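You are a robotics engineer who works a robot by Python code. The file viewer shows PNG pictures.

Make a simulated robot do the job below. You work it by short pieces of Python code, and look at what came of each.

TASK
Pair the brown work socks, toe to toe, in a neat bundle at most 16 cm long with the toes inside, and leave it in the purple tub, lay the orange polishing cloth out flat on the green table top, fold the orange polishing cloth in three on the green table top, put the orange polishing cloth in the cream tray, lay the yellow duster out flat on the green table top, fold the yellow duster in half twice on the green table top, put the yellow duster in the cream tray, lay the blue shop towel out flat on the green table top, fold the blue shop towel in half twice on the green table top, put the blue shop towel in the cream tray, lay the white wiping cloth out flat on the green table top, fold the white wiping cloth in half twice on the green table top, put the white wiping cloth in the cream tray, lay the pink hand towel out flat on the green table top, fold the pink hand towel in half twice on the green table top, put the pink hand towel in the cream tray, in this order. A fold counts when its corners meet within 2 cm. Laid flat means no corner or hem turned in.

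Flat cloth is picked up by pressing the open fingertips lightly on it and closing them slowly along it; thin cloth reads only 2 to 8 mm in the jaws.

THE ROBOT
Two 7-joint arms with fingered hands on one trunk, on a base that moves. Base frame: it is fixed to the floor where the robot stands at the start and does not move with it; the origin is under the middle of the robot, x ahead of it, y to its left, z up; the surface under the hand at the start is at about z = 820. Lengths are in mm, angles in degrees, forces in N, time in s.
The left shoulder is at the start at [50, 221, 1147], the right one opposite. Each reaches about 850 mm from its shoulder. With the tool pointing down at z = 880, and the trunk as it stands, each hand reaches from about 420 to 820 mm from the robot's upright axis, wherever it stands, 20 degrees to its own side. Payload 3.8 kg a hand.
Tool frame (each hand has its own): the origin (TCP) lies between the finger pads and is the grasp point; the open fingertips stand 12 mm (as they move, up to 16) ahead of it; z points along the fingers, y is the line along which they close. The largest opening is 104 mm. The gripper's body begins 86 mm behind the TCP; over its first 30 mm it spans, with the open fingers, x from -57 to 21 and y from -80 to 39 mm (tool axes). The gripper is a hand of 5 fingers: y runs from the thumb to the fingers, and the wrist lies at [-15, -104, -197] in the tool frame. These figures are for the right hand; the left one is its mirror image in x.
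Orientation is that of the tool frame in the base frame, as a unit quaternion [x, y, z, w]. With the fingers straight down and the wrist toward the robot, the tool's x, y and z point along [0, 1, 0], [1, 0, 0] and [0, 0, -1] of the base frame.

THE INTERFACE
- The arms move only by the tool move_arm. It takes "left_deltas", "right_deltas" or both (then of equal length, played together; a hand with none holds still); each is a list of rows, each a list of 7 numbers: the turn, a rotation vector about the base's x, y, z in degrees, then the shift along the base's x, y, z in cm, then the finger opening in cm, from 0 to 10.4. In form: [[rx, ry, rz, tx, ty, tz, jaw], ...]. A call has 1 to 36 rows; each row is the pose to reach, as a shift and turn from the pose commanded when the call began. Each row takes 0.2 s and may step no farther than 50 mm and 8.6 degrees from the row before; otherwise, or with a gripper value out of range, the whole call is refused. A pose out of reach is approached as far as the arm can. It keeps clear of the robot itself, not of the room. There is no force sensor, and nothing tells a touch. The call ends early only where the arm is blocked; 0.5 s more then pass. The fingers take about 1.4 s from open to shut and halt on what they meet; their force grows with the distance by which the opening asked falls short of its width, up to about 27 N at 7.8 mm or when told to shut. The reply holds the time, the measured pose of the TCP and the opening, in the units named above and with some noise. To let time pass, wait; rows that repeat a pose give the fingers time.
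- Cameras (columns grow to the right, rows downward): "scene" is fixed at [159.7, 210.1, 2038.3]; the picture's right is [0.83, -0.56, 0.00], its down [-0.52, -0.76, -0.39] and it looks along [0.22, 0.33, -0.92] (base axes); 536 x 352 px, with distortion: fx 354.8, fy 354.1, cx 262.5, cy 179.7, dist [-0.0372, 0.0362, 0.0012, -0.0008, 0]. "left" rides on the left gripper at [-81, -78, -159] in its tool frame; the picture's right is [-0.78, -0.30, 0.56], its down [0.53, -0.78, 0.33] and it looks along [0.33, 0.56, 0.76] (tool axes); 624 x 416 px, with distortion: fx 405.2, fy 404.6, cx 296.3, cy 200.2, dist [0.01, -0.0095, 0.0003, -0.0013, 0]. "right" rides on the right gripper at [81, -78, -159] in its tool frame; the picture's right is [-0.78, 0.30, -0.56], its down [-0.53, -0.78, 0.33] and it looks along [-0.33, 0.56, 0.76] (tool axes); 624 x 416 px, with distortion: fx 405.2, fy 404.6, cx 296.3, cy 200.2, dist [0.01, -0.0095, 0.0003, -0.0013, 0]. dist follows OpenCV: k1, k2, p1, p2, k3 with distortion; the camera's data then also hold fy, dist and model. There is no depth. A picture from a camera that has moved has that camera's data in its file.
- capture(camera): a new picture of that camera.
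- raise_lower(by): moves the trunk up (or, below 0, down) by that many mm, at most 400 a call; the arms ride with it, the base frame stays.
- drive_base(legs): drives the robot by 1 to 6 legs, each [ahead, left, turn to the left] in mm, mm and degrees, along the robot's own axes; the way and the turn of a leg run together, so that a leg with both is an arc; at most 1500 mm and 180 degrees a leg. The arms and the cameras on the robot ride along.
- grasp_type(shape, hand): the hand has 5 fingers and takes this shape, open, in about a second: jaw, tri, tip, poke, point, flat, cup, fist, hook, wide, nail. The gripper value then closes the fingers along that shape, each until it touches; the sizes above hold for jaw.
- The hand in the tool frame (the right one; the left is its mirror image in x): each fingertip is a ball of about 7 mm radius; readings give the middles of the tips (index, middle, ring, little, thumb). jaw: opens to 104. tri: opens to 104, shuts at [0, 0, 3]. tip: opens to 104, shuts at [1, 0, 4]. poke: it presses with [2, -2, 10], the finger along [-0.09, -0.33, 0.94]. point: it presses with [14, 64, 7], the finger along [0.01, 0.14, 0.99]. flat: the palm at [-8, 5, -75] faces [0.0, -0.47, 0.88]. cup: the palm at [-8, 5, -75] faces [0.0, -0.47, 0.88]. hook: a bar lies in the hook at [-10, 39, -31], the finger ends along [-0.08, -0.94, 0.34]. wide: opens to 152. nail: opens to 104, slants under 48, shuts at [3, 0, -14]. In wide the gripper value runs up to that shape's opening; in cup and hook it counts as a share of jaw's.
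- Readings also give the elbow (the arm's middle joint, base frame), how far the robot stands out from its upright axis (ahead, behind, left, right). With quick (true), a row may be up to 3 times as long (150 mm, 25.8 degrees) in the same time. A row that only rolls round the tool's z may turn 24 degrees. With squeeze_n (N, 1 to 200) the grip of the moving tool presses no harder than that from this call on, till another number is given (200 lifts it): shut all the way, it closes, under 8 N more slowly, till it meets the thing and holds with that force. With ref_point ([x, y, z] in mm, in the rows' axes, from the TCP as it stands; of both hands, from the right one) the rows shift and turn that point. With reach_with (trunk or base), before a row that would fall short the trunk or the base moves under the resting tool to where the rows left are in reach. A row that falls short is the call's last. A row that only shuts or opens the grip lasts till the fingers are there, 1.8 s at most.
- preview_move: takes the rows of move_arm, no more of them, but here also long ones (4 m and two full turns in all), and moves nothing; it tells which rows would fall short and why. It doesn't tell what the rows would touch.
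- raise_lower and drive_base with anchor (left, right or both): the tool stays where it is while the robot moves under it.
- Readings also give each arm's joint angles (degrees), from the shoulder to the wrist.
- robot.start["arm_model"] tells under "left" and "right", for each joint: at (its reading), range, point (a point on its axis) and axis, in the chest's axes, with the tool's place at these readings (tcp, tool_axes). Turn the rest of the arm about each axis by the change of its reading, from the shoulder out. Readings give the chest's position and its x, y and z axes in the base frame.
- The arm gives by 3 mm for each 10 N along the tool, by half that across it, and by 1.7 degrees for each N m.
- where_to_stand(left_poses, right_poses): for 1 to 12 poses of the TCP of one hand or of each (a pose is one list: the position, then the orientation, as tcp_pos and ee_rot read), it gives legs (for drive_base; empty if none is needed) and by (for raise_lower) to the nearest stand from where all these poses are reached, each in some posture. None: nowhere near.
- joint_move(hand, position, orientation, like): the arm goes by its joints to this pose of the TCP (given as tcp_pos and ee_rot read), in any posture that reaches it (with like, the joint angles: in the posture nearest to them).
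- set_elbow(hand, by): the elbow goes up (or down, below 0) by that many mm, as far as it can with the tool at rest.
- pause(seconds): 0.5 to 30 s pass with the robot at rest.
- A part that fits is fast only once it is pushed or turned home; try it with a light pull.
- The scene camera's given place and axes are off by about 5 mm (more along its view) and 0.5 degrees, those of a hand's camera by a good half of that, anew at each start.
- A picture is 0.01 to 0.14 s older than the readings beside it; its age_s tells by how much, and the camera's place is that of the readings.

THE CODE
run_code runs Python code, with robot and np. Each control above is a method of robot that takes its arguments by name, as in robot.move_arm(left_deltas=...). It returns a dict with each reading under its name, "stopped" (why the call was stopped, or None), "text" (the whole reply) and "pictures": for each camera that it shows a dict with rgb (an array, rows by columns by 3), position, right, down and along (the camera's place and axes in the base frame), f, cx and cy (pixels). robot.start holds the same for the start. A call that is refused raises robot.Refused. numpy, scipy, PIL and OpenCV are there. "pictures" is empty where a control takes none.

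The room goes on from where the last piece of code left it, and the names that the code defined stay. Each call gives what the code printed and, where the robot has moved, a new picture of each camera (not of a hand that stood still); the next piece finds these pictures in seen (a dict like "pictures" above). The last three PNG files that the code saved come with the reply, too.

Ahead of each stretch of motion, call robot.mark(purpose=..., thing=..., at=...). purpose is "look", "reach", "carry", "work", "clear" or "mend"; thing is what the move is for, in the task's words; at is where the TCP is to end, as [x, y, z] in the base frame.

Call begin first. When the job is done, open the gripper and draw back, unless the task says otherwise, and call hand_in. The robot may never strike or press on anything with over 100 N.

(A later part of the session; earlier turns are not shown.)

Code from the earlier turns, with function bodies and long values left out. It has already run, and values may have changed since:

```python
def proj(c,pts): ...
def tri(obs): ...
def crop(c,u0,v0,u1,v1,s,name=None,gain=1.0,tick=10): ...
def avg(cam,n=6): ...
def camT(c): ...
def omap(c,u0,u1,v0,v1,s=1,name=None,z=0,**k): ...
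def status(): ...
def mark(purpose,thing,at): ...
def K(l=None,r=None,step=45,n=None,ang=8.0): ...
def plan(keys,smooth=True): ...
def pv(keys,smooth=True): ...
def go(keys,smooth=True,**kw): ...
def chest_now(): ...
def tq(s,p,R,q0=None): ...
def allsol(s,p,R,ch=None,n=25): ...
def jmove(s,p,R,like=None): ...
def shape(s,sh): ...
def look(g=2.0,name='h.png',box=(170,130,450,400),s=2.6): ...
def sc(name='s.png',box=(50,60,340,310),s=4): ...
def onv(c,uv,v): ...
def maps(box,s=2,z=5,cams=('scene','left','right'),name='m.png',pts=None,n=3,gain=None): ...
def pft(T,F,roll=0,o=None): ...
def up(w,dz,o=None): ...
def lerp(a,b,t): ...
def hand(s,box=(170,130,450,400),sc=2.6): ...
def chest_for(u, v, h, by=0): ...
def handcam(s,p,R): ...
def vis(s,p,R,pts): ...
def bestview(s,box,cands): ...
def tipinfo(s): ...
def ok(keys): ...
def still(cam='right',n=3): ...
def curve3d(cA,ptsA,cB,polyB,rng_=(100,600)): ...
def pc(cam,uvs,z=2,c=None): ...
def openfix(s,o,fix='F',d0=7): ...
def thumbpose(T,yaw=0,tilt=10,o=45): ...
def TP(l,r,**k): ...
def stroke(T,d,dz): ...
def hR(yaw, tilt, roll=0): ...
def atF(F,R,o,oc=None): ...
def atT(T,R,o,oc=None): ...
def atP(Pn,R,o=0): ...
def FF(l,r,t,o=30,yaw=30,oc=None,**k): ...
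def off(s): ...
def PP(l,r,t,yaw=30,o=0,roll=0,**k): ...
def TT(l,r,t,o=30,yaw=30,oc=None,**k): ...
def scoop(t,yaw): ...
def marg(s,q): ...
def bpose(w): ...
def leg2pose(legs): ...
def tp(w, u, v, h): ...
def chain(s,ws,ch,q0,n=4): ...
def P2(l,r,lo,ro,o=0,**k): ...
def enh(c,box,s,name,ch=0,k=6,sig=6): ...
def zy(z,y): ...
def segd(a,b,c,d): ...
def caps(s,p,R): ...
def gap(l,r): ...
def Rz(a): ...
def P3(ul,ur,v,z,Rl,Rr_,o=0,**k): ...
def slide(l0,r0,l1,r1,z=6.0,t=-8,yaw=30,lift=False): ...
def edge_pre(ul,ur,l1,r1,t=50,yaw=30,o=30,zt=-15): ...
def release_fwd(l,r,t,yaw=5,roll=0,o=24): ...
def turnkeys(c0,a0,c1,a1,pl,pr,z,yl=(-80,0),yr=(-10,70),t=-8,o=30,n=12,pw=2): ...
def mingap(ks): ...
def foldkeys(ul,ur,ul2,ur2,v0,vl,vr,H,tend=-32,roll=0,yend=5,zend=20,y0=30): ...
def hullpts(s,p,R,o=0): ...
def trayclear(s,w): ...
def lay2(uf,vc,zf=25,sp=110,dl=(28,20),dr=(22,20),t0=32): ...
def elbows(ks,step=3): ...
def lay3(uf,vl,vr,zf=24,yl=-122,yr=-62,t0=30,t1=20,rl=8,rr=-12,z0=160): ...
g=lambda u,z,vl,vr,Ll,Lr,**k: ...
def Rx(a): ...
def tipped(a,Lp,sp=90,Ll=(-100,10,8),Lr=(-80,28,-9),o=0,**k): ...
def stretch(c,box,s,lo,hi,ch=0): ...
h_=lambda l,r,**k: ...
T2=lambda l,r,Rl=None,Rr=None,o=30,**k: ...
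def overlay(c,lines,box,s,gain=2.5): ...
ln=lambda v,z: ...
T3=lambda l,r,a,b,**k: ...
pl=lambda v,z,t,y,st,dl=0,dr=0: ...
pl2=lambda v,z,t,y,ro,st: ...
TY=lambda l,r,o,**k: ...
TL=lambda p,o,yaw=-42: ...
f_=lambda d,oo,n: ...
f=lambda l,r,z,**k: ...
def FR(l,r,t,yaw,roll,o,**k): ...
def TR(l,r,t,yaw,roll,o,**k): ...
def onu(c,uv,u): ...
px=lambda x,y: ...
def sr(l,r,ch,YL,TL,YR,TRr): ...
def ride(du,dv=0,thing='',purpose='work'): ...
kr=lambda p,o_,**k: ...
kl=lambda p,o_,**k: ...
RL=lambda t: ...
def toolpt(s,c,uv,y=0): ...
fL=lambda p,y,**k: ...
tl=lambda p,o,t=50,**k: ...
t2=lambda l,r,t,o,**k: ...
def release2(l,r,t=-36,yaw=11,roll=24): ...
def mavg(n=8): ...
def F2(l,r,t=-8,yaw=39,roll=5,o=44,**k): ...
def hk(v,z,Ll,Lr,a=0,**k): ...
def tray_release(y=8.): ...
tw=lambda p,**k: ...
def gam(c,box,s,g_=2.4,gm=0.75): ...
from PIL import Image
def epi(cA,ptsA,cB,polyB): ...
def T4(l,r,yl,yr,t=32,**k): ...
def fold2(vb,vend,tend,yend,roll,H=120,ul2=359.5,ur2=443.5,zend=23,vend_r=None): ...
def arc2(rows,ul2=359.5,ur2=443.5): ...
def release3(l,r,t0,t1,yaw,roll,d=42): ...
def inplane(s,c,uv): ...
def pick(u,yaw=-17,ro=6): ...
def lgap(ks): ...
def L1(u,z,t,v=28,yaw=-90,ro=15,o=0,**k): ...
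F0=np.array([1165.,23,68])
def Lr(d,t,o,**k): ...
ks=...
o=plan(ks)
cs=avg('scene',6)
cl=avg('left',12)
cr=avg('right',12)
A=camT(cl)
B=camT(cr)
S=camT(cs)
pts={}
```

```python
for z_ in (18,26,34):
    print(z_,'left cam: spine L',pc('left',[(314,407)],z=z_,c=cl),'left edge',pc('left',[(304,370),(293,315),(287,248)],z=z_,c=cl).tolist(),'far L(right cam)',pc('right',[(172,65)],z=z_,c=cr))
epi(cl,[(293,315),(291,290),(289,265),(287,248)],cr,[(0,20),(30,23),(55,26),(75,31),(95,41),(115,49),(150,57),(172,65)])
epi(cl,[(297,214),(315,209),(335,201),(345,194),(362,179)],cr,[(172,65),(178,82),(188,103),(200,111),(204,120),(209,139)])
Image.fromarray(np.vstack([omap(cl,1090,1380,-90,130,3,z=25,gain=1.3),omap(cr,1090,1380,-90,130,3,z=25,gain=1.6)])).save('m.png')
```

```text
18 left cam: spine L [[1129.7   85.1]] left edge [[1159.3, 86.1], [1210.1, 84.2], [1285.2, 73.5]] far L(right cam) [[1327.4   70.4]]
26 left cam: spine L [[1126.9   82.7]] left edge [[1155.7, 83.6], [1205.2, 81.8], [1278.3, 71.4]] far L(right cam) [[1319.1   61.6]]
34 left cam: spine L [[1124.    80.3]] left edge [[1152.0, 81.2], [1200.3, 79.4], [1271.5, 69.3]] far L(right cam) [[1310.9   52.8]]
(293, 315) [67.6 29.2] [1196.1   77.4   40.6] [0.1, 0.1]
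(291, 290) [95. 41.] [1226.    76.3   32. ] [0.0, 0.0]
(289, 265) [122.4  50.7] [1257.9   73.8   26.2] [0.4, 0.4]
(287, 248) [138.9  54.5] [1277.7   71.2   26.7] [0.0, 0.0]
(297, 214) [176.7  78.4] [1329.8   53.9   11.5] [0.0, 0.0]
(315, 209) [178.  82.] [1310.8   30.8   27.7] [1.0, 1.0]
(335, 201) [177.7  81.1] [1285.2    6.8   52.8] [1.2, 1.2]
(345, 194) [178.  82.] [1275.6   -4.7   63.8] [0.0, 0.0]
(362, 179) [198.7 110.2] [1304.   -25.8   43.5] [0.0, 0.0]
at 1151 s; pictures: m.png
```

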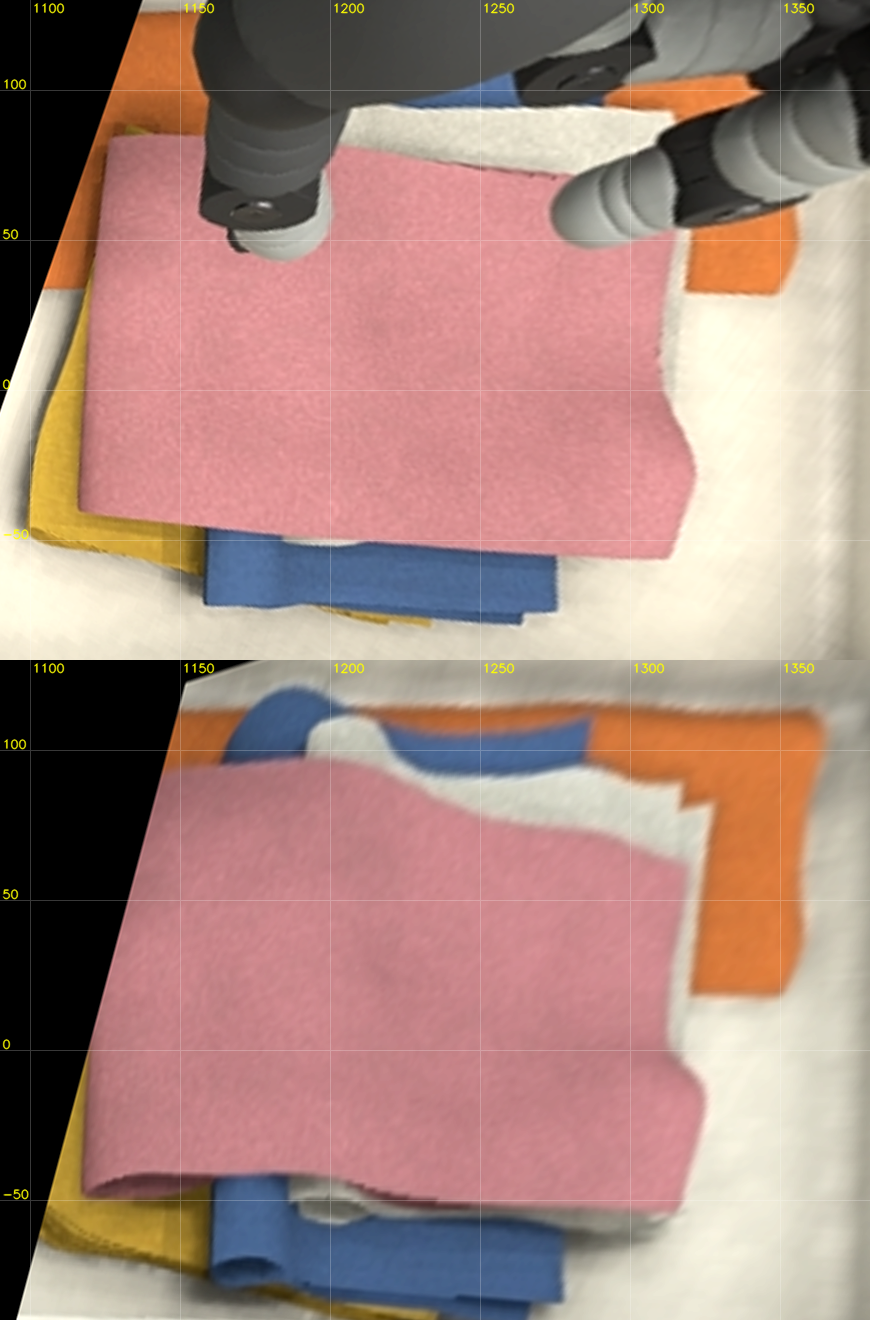

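```python
tg=np.array([(1320,65,22),(1295,110,20),(1325,90,18),(1312,-56,27),(1370,130,8)],float)
for p_,y_,t_ in [((1120,200,200),-110,15),((1130,210,190),-105,20),((1150,220,190),-110,15),((1150,220,180),-100,15),((1170,215,170),-105,15),((1100,170,210),-100,15)]:
    w=atP(p_,hR(y_,t_,10),90); hc=handcam('left',w[0],w[1])
    print(p_,y_,t_,np.round(hc['position']),vis('left',w[0],w[1],tg),proj(hc,tg).round().tolist(),tq('left',w[0],w[1])[1:],trayclear('left',w))
```

```text
(1120, 200, 200) -110 15 [989. 193. 348.] [ True  True  True  True  True] [[381.0, 172.0], [366.0, 209.0], [364.0, 187.0], [460.0, 104.0], [322.0, 198.0]] (np.float64(0.0), np.float64(0.0), array([692., 195., 282.])) (126, 3)
(1130, 210, 190) -105 20 [988. 195. 327.] [ True  True  True  True  True] [[418.0, 178.0], [400.0, 215.0], [399.0, 193.0], [510.0, 111.0], [356.0, 202.0]] (np.float64(0.0), np.float64(0.0), array([683., 189., 264.])) (117, 3)
(1150, 220, 190) -110 15 [1019.  213.  338.] [ True  True  True  True  True] [[408.0, 165.0], [393.0, 204.0], [390.0, 181.0], [493.0, 92.0], [344.0, 193.0]] (np.float64(0.0), np.float64(0.0), array([731., 180., 297.])) (129, 3)
(1150, 220, 180) -100 15 [1022.  190.  328.] [ True  True  True  True  True] [[444.0, 152.0], [421.0, 191.0], [422.0, 166.0], [551.0, 81.0], [373.0, 173.0]] (np.float64(0.0), np.float64(0.0), array([707., 184., 275.])) (116, 3)
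(1170, 215, 170) -105 15 [1040.  196.  318.] [ True  True  True  True  True] [[430.0, 160.0], [411.0, 201.0], [409.0, 175.0], [532.0, 83.0], [359.0, 185.0]] (np.float64(0.0), np.float64(0.0), array([738., 169., 288.])) (108, 3)
(1100, 170, 210) -100 15 [972. 140. 358.] [ True  True  True  True  True] [[389.0, 175.0], [367.0, 210.0], [370.0, 187.0], [480.0, 114.0], [331.0, 191.0]] (np.float64(0.0), np.float64(0.0), array([649., 205., 269.])) (122, 3)
at 1151 s; pictures: none, as the robot has not moved
```

```python
ks=[K(l=atP((1120,205,200),hR(-105,18,10),104),r=atP((1100,-275,220),hR(-52,15),104),step=28)]
assert ok(ks); mark('clear','pink hand towel',ks[-1]['left'][0]); go(ks); status()
cl=avg('left',14); cr=avg('right',14); cs=avg('scene',8)
Image.fromarray(gam(cl,(340,100,560,330),5,1.35,0.8)).save('l.png'); Image.fromarray(gam(cl,(360,150,450,230),12,1.35,0.8)).save('l2.png'); Image.fromarray(gam(cs,(290,50,490,200),6,1.2,0.9)).save('s.png')
```

```text
t 1153.6 robot uvh [ 590.7 -262.3  -78.6] chest [ 579. -263.  416.] pitch 3.5 out [667.0, 362.0, 524.0, 535.0]
left [1117.7  202.   203.8] err [-1.5 -3.8  0.6] 0.4 open 93.7 tip q [ 40.  45.  -9.  76.  80. -66. -30.] elb [679. 191. 258.]
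right [1099.7 -276.4  221. ] err [ 0.3 -0.9 -2.3] 0.3 open 91.8 tip q [ 59.  60. -58. 125.  47. -57.  39.] elb [ 851. -678.  331.]
at 1163 s; pictures: scene, right, left, l.png, l2.png, s.png
```

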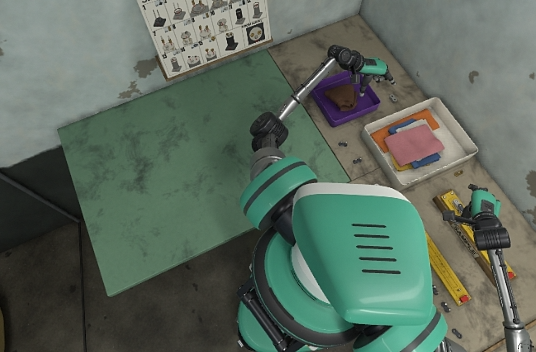

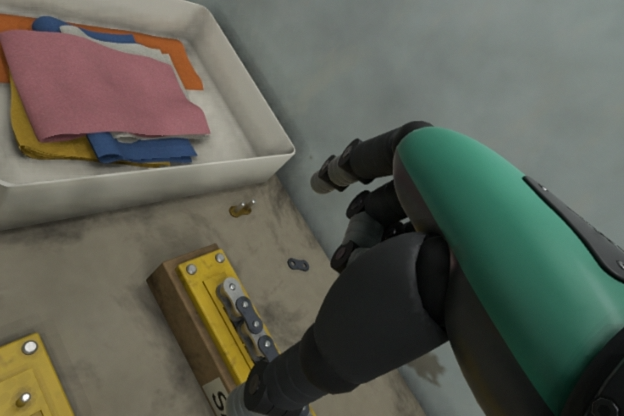

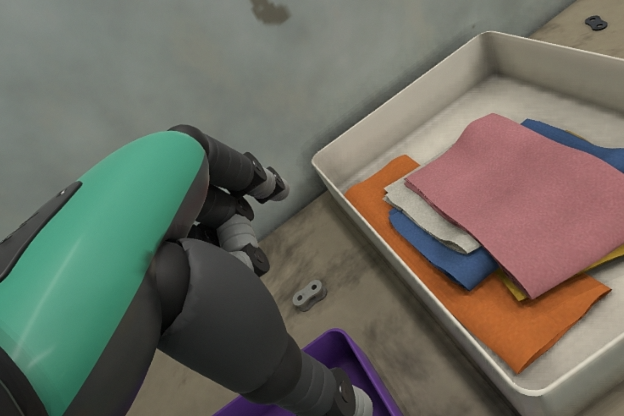

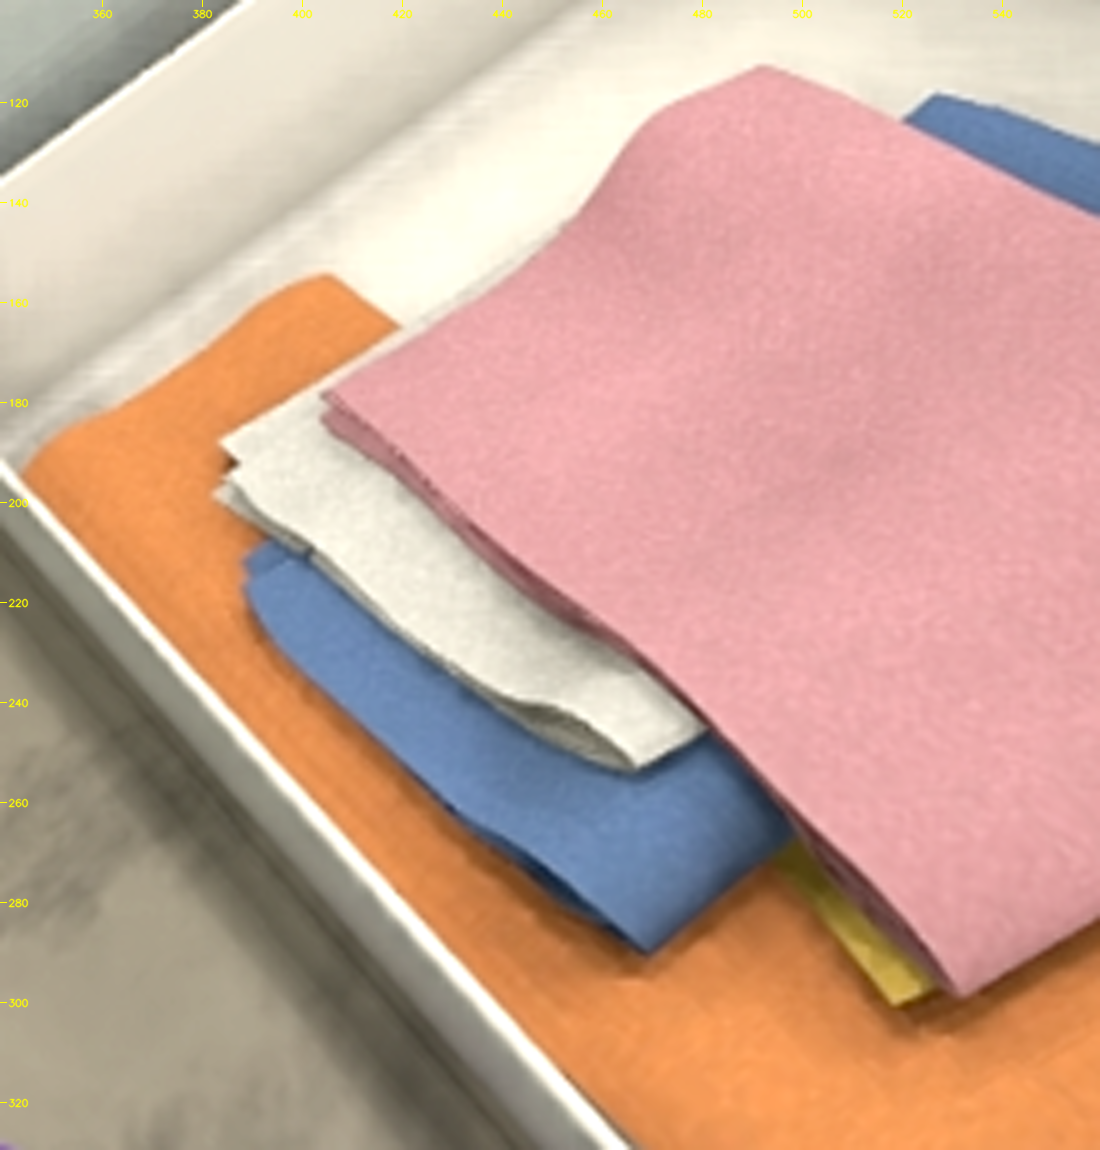

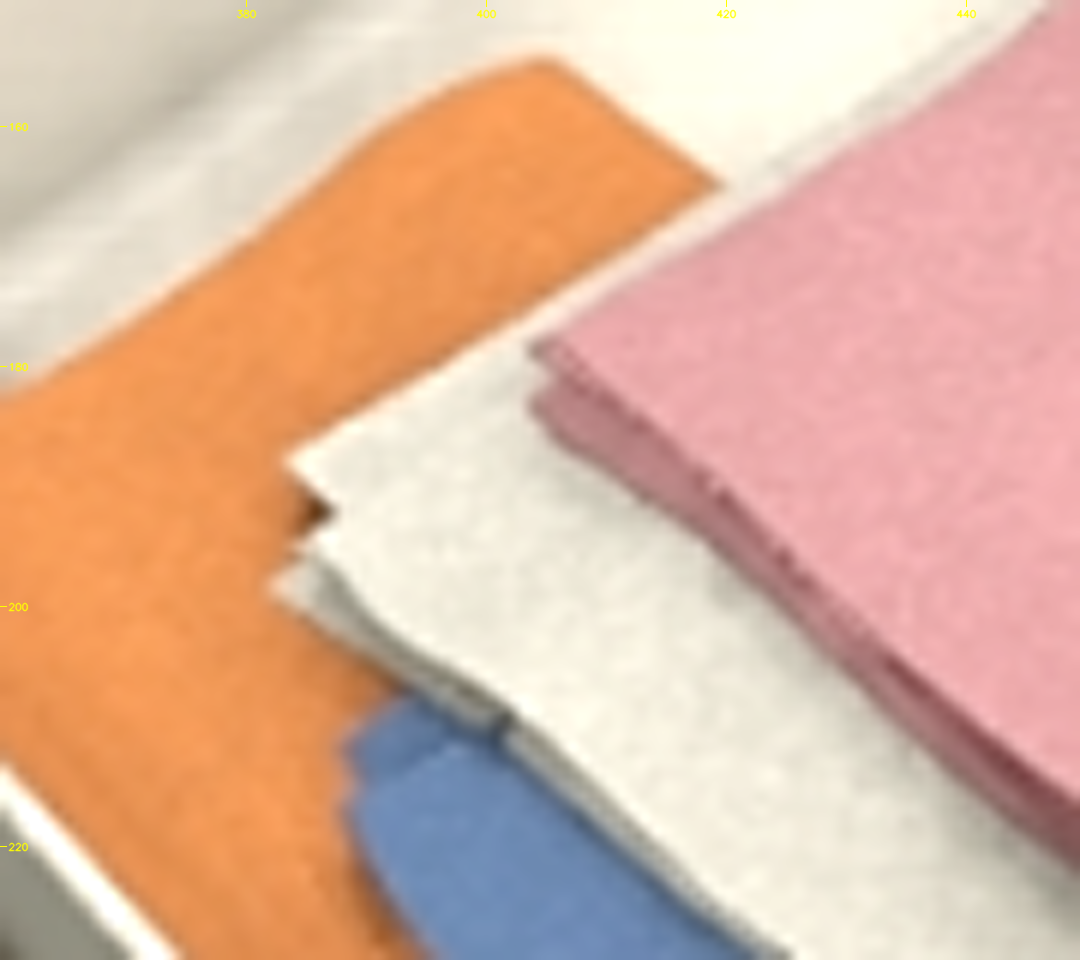

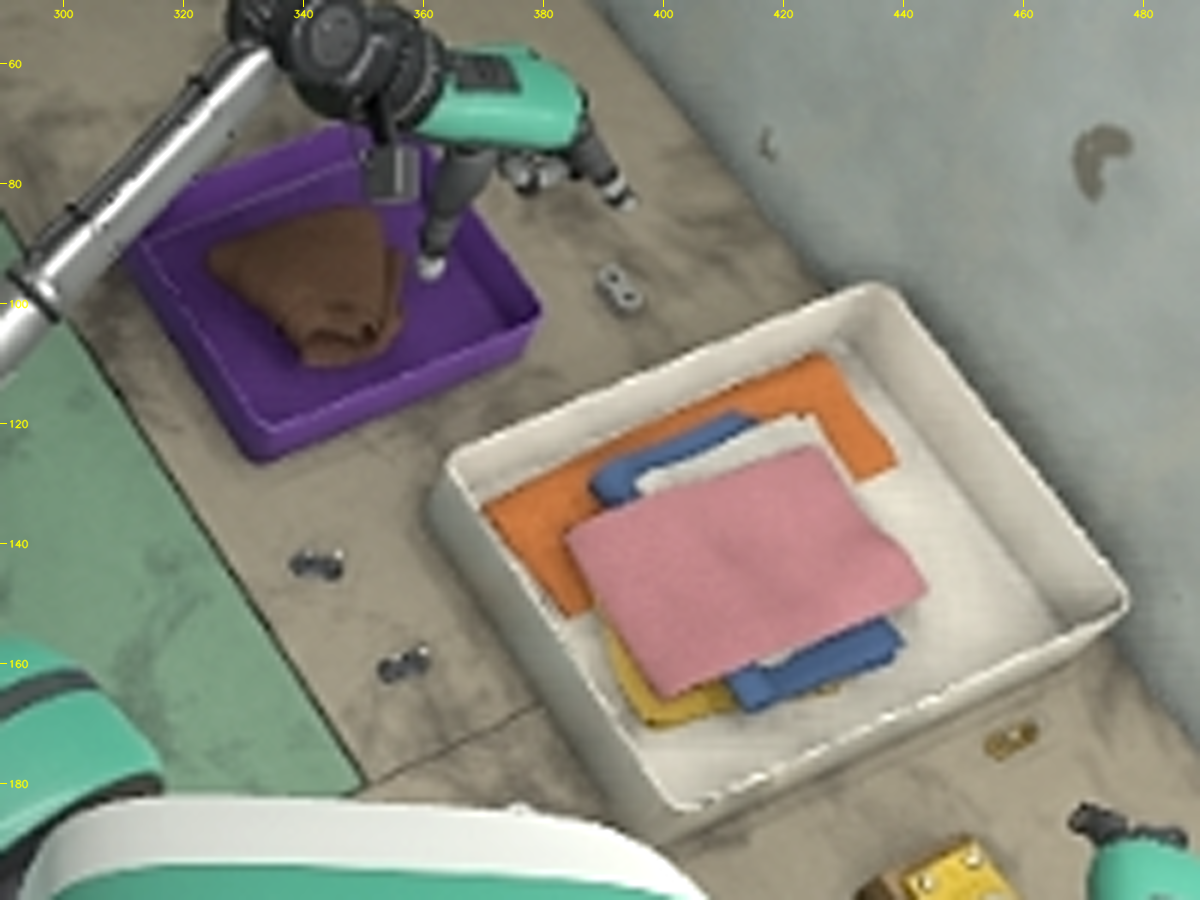

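```python
for nm,uv,z_ in [('pink',[(406,177),(403.5,178.5),(403.5,183),(406,186)],[26,24,22,21]),('white',[(383,188),(384,195),(382,198.5)],[20,20,15]),('blue',[(388,212),(388,217)],[11,20])]:
    P_=np.array([[*pc('left',[u_],z=zz,c=cl)[0],zz] for u_,zz in zip(uv,z_)])
    print(nm,P_.round().tolist(),'spread',round(max(np.linalg.norm(a-b) for a in P_ for b in P_),1))
```

```text
pink [[1315.0, 65.0, 26.0], [1318.0, 68.0, 24.0], [1314.0, 71.0, 22.0], [1309.0, 72.0, 21.0]] spread 10.5
white [[1330.0, 90.0, 20.0], [1320.0, 96.0, 20.0], [1322.0, 100.0, 15.0]] spread 12.9
blue [[1303.0, 106.0, 11.0], [1289.0, 112.0, 20.0]] spread 18.4
at 1163 s; pictures: none, as the robot has not moved
```

Request:
hand_in()

```text
Handed in.
```

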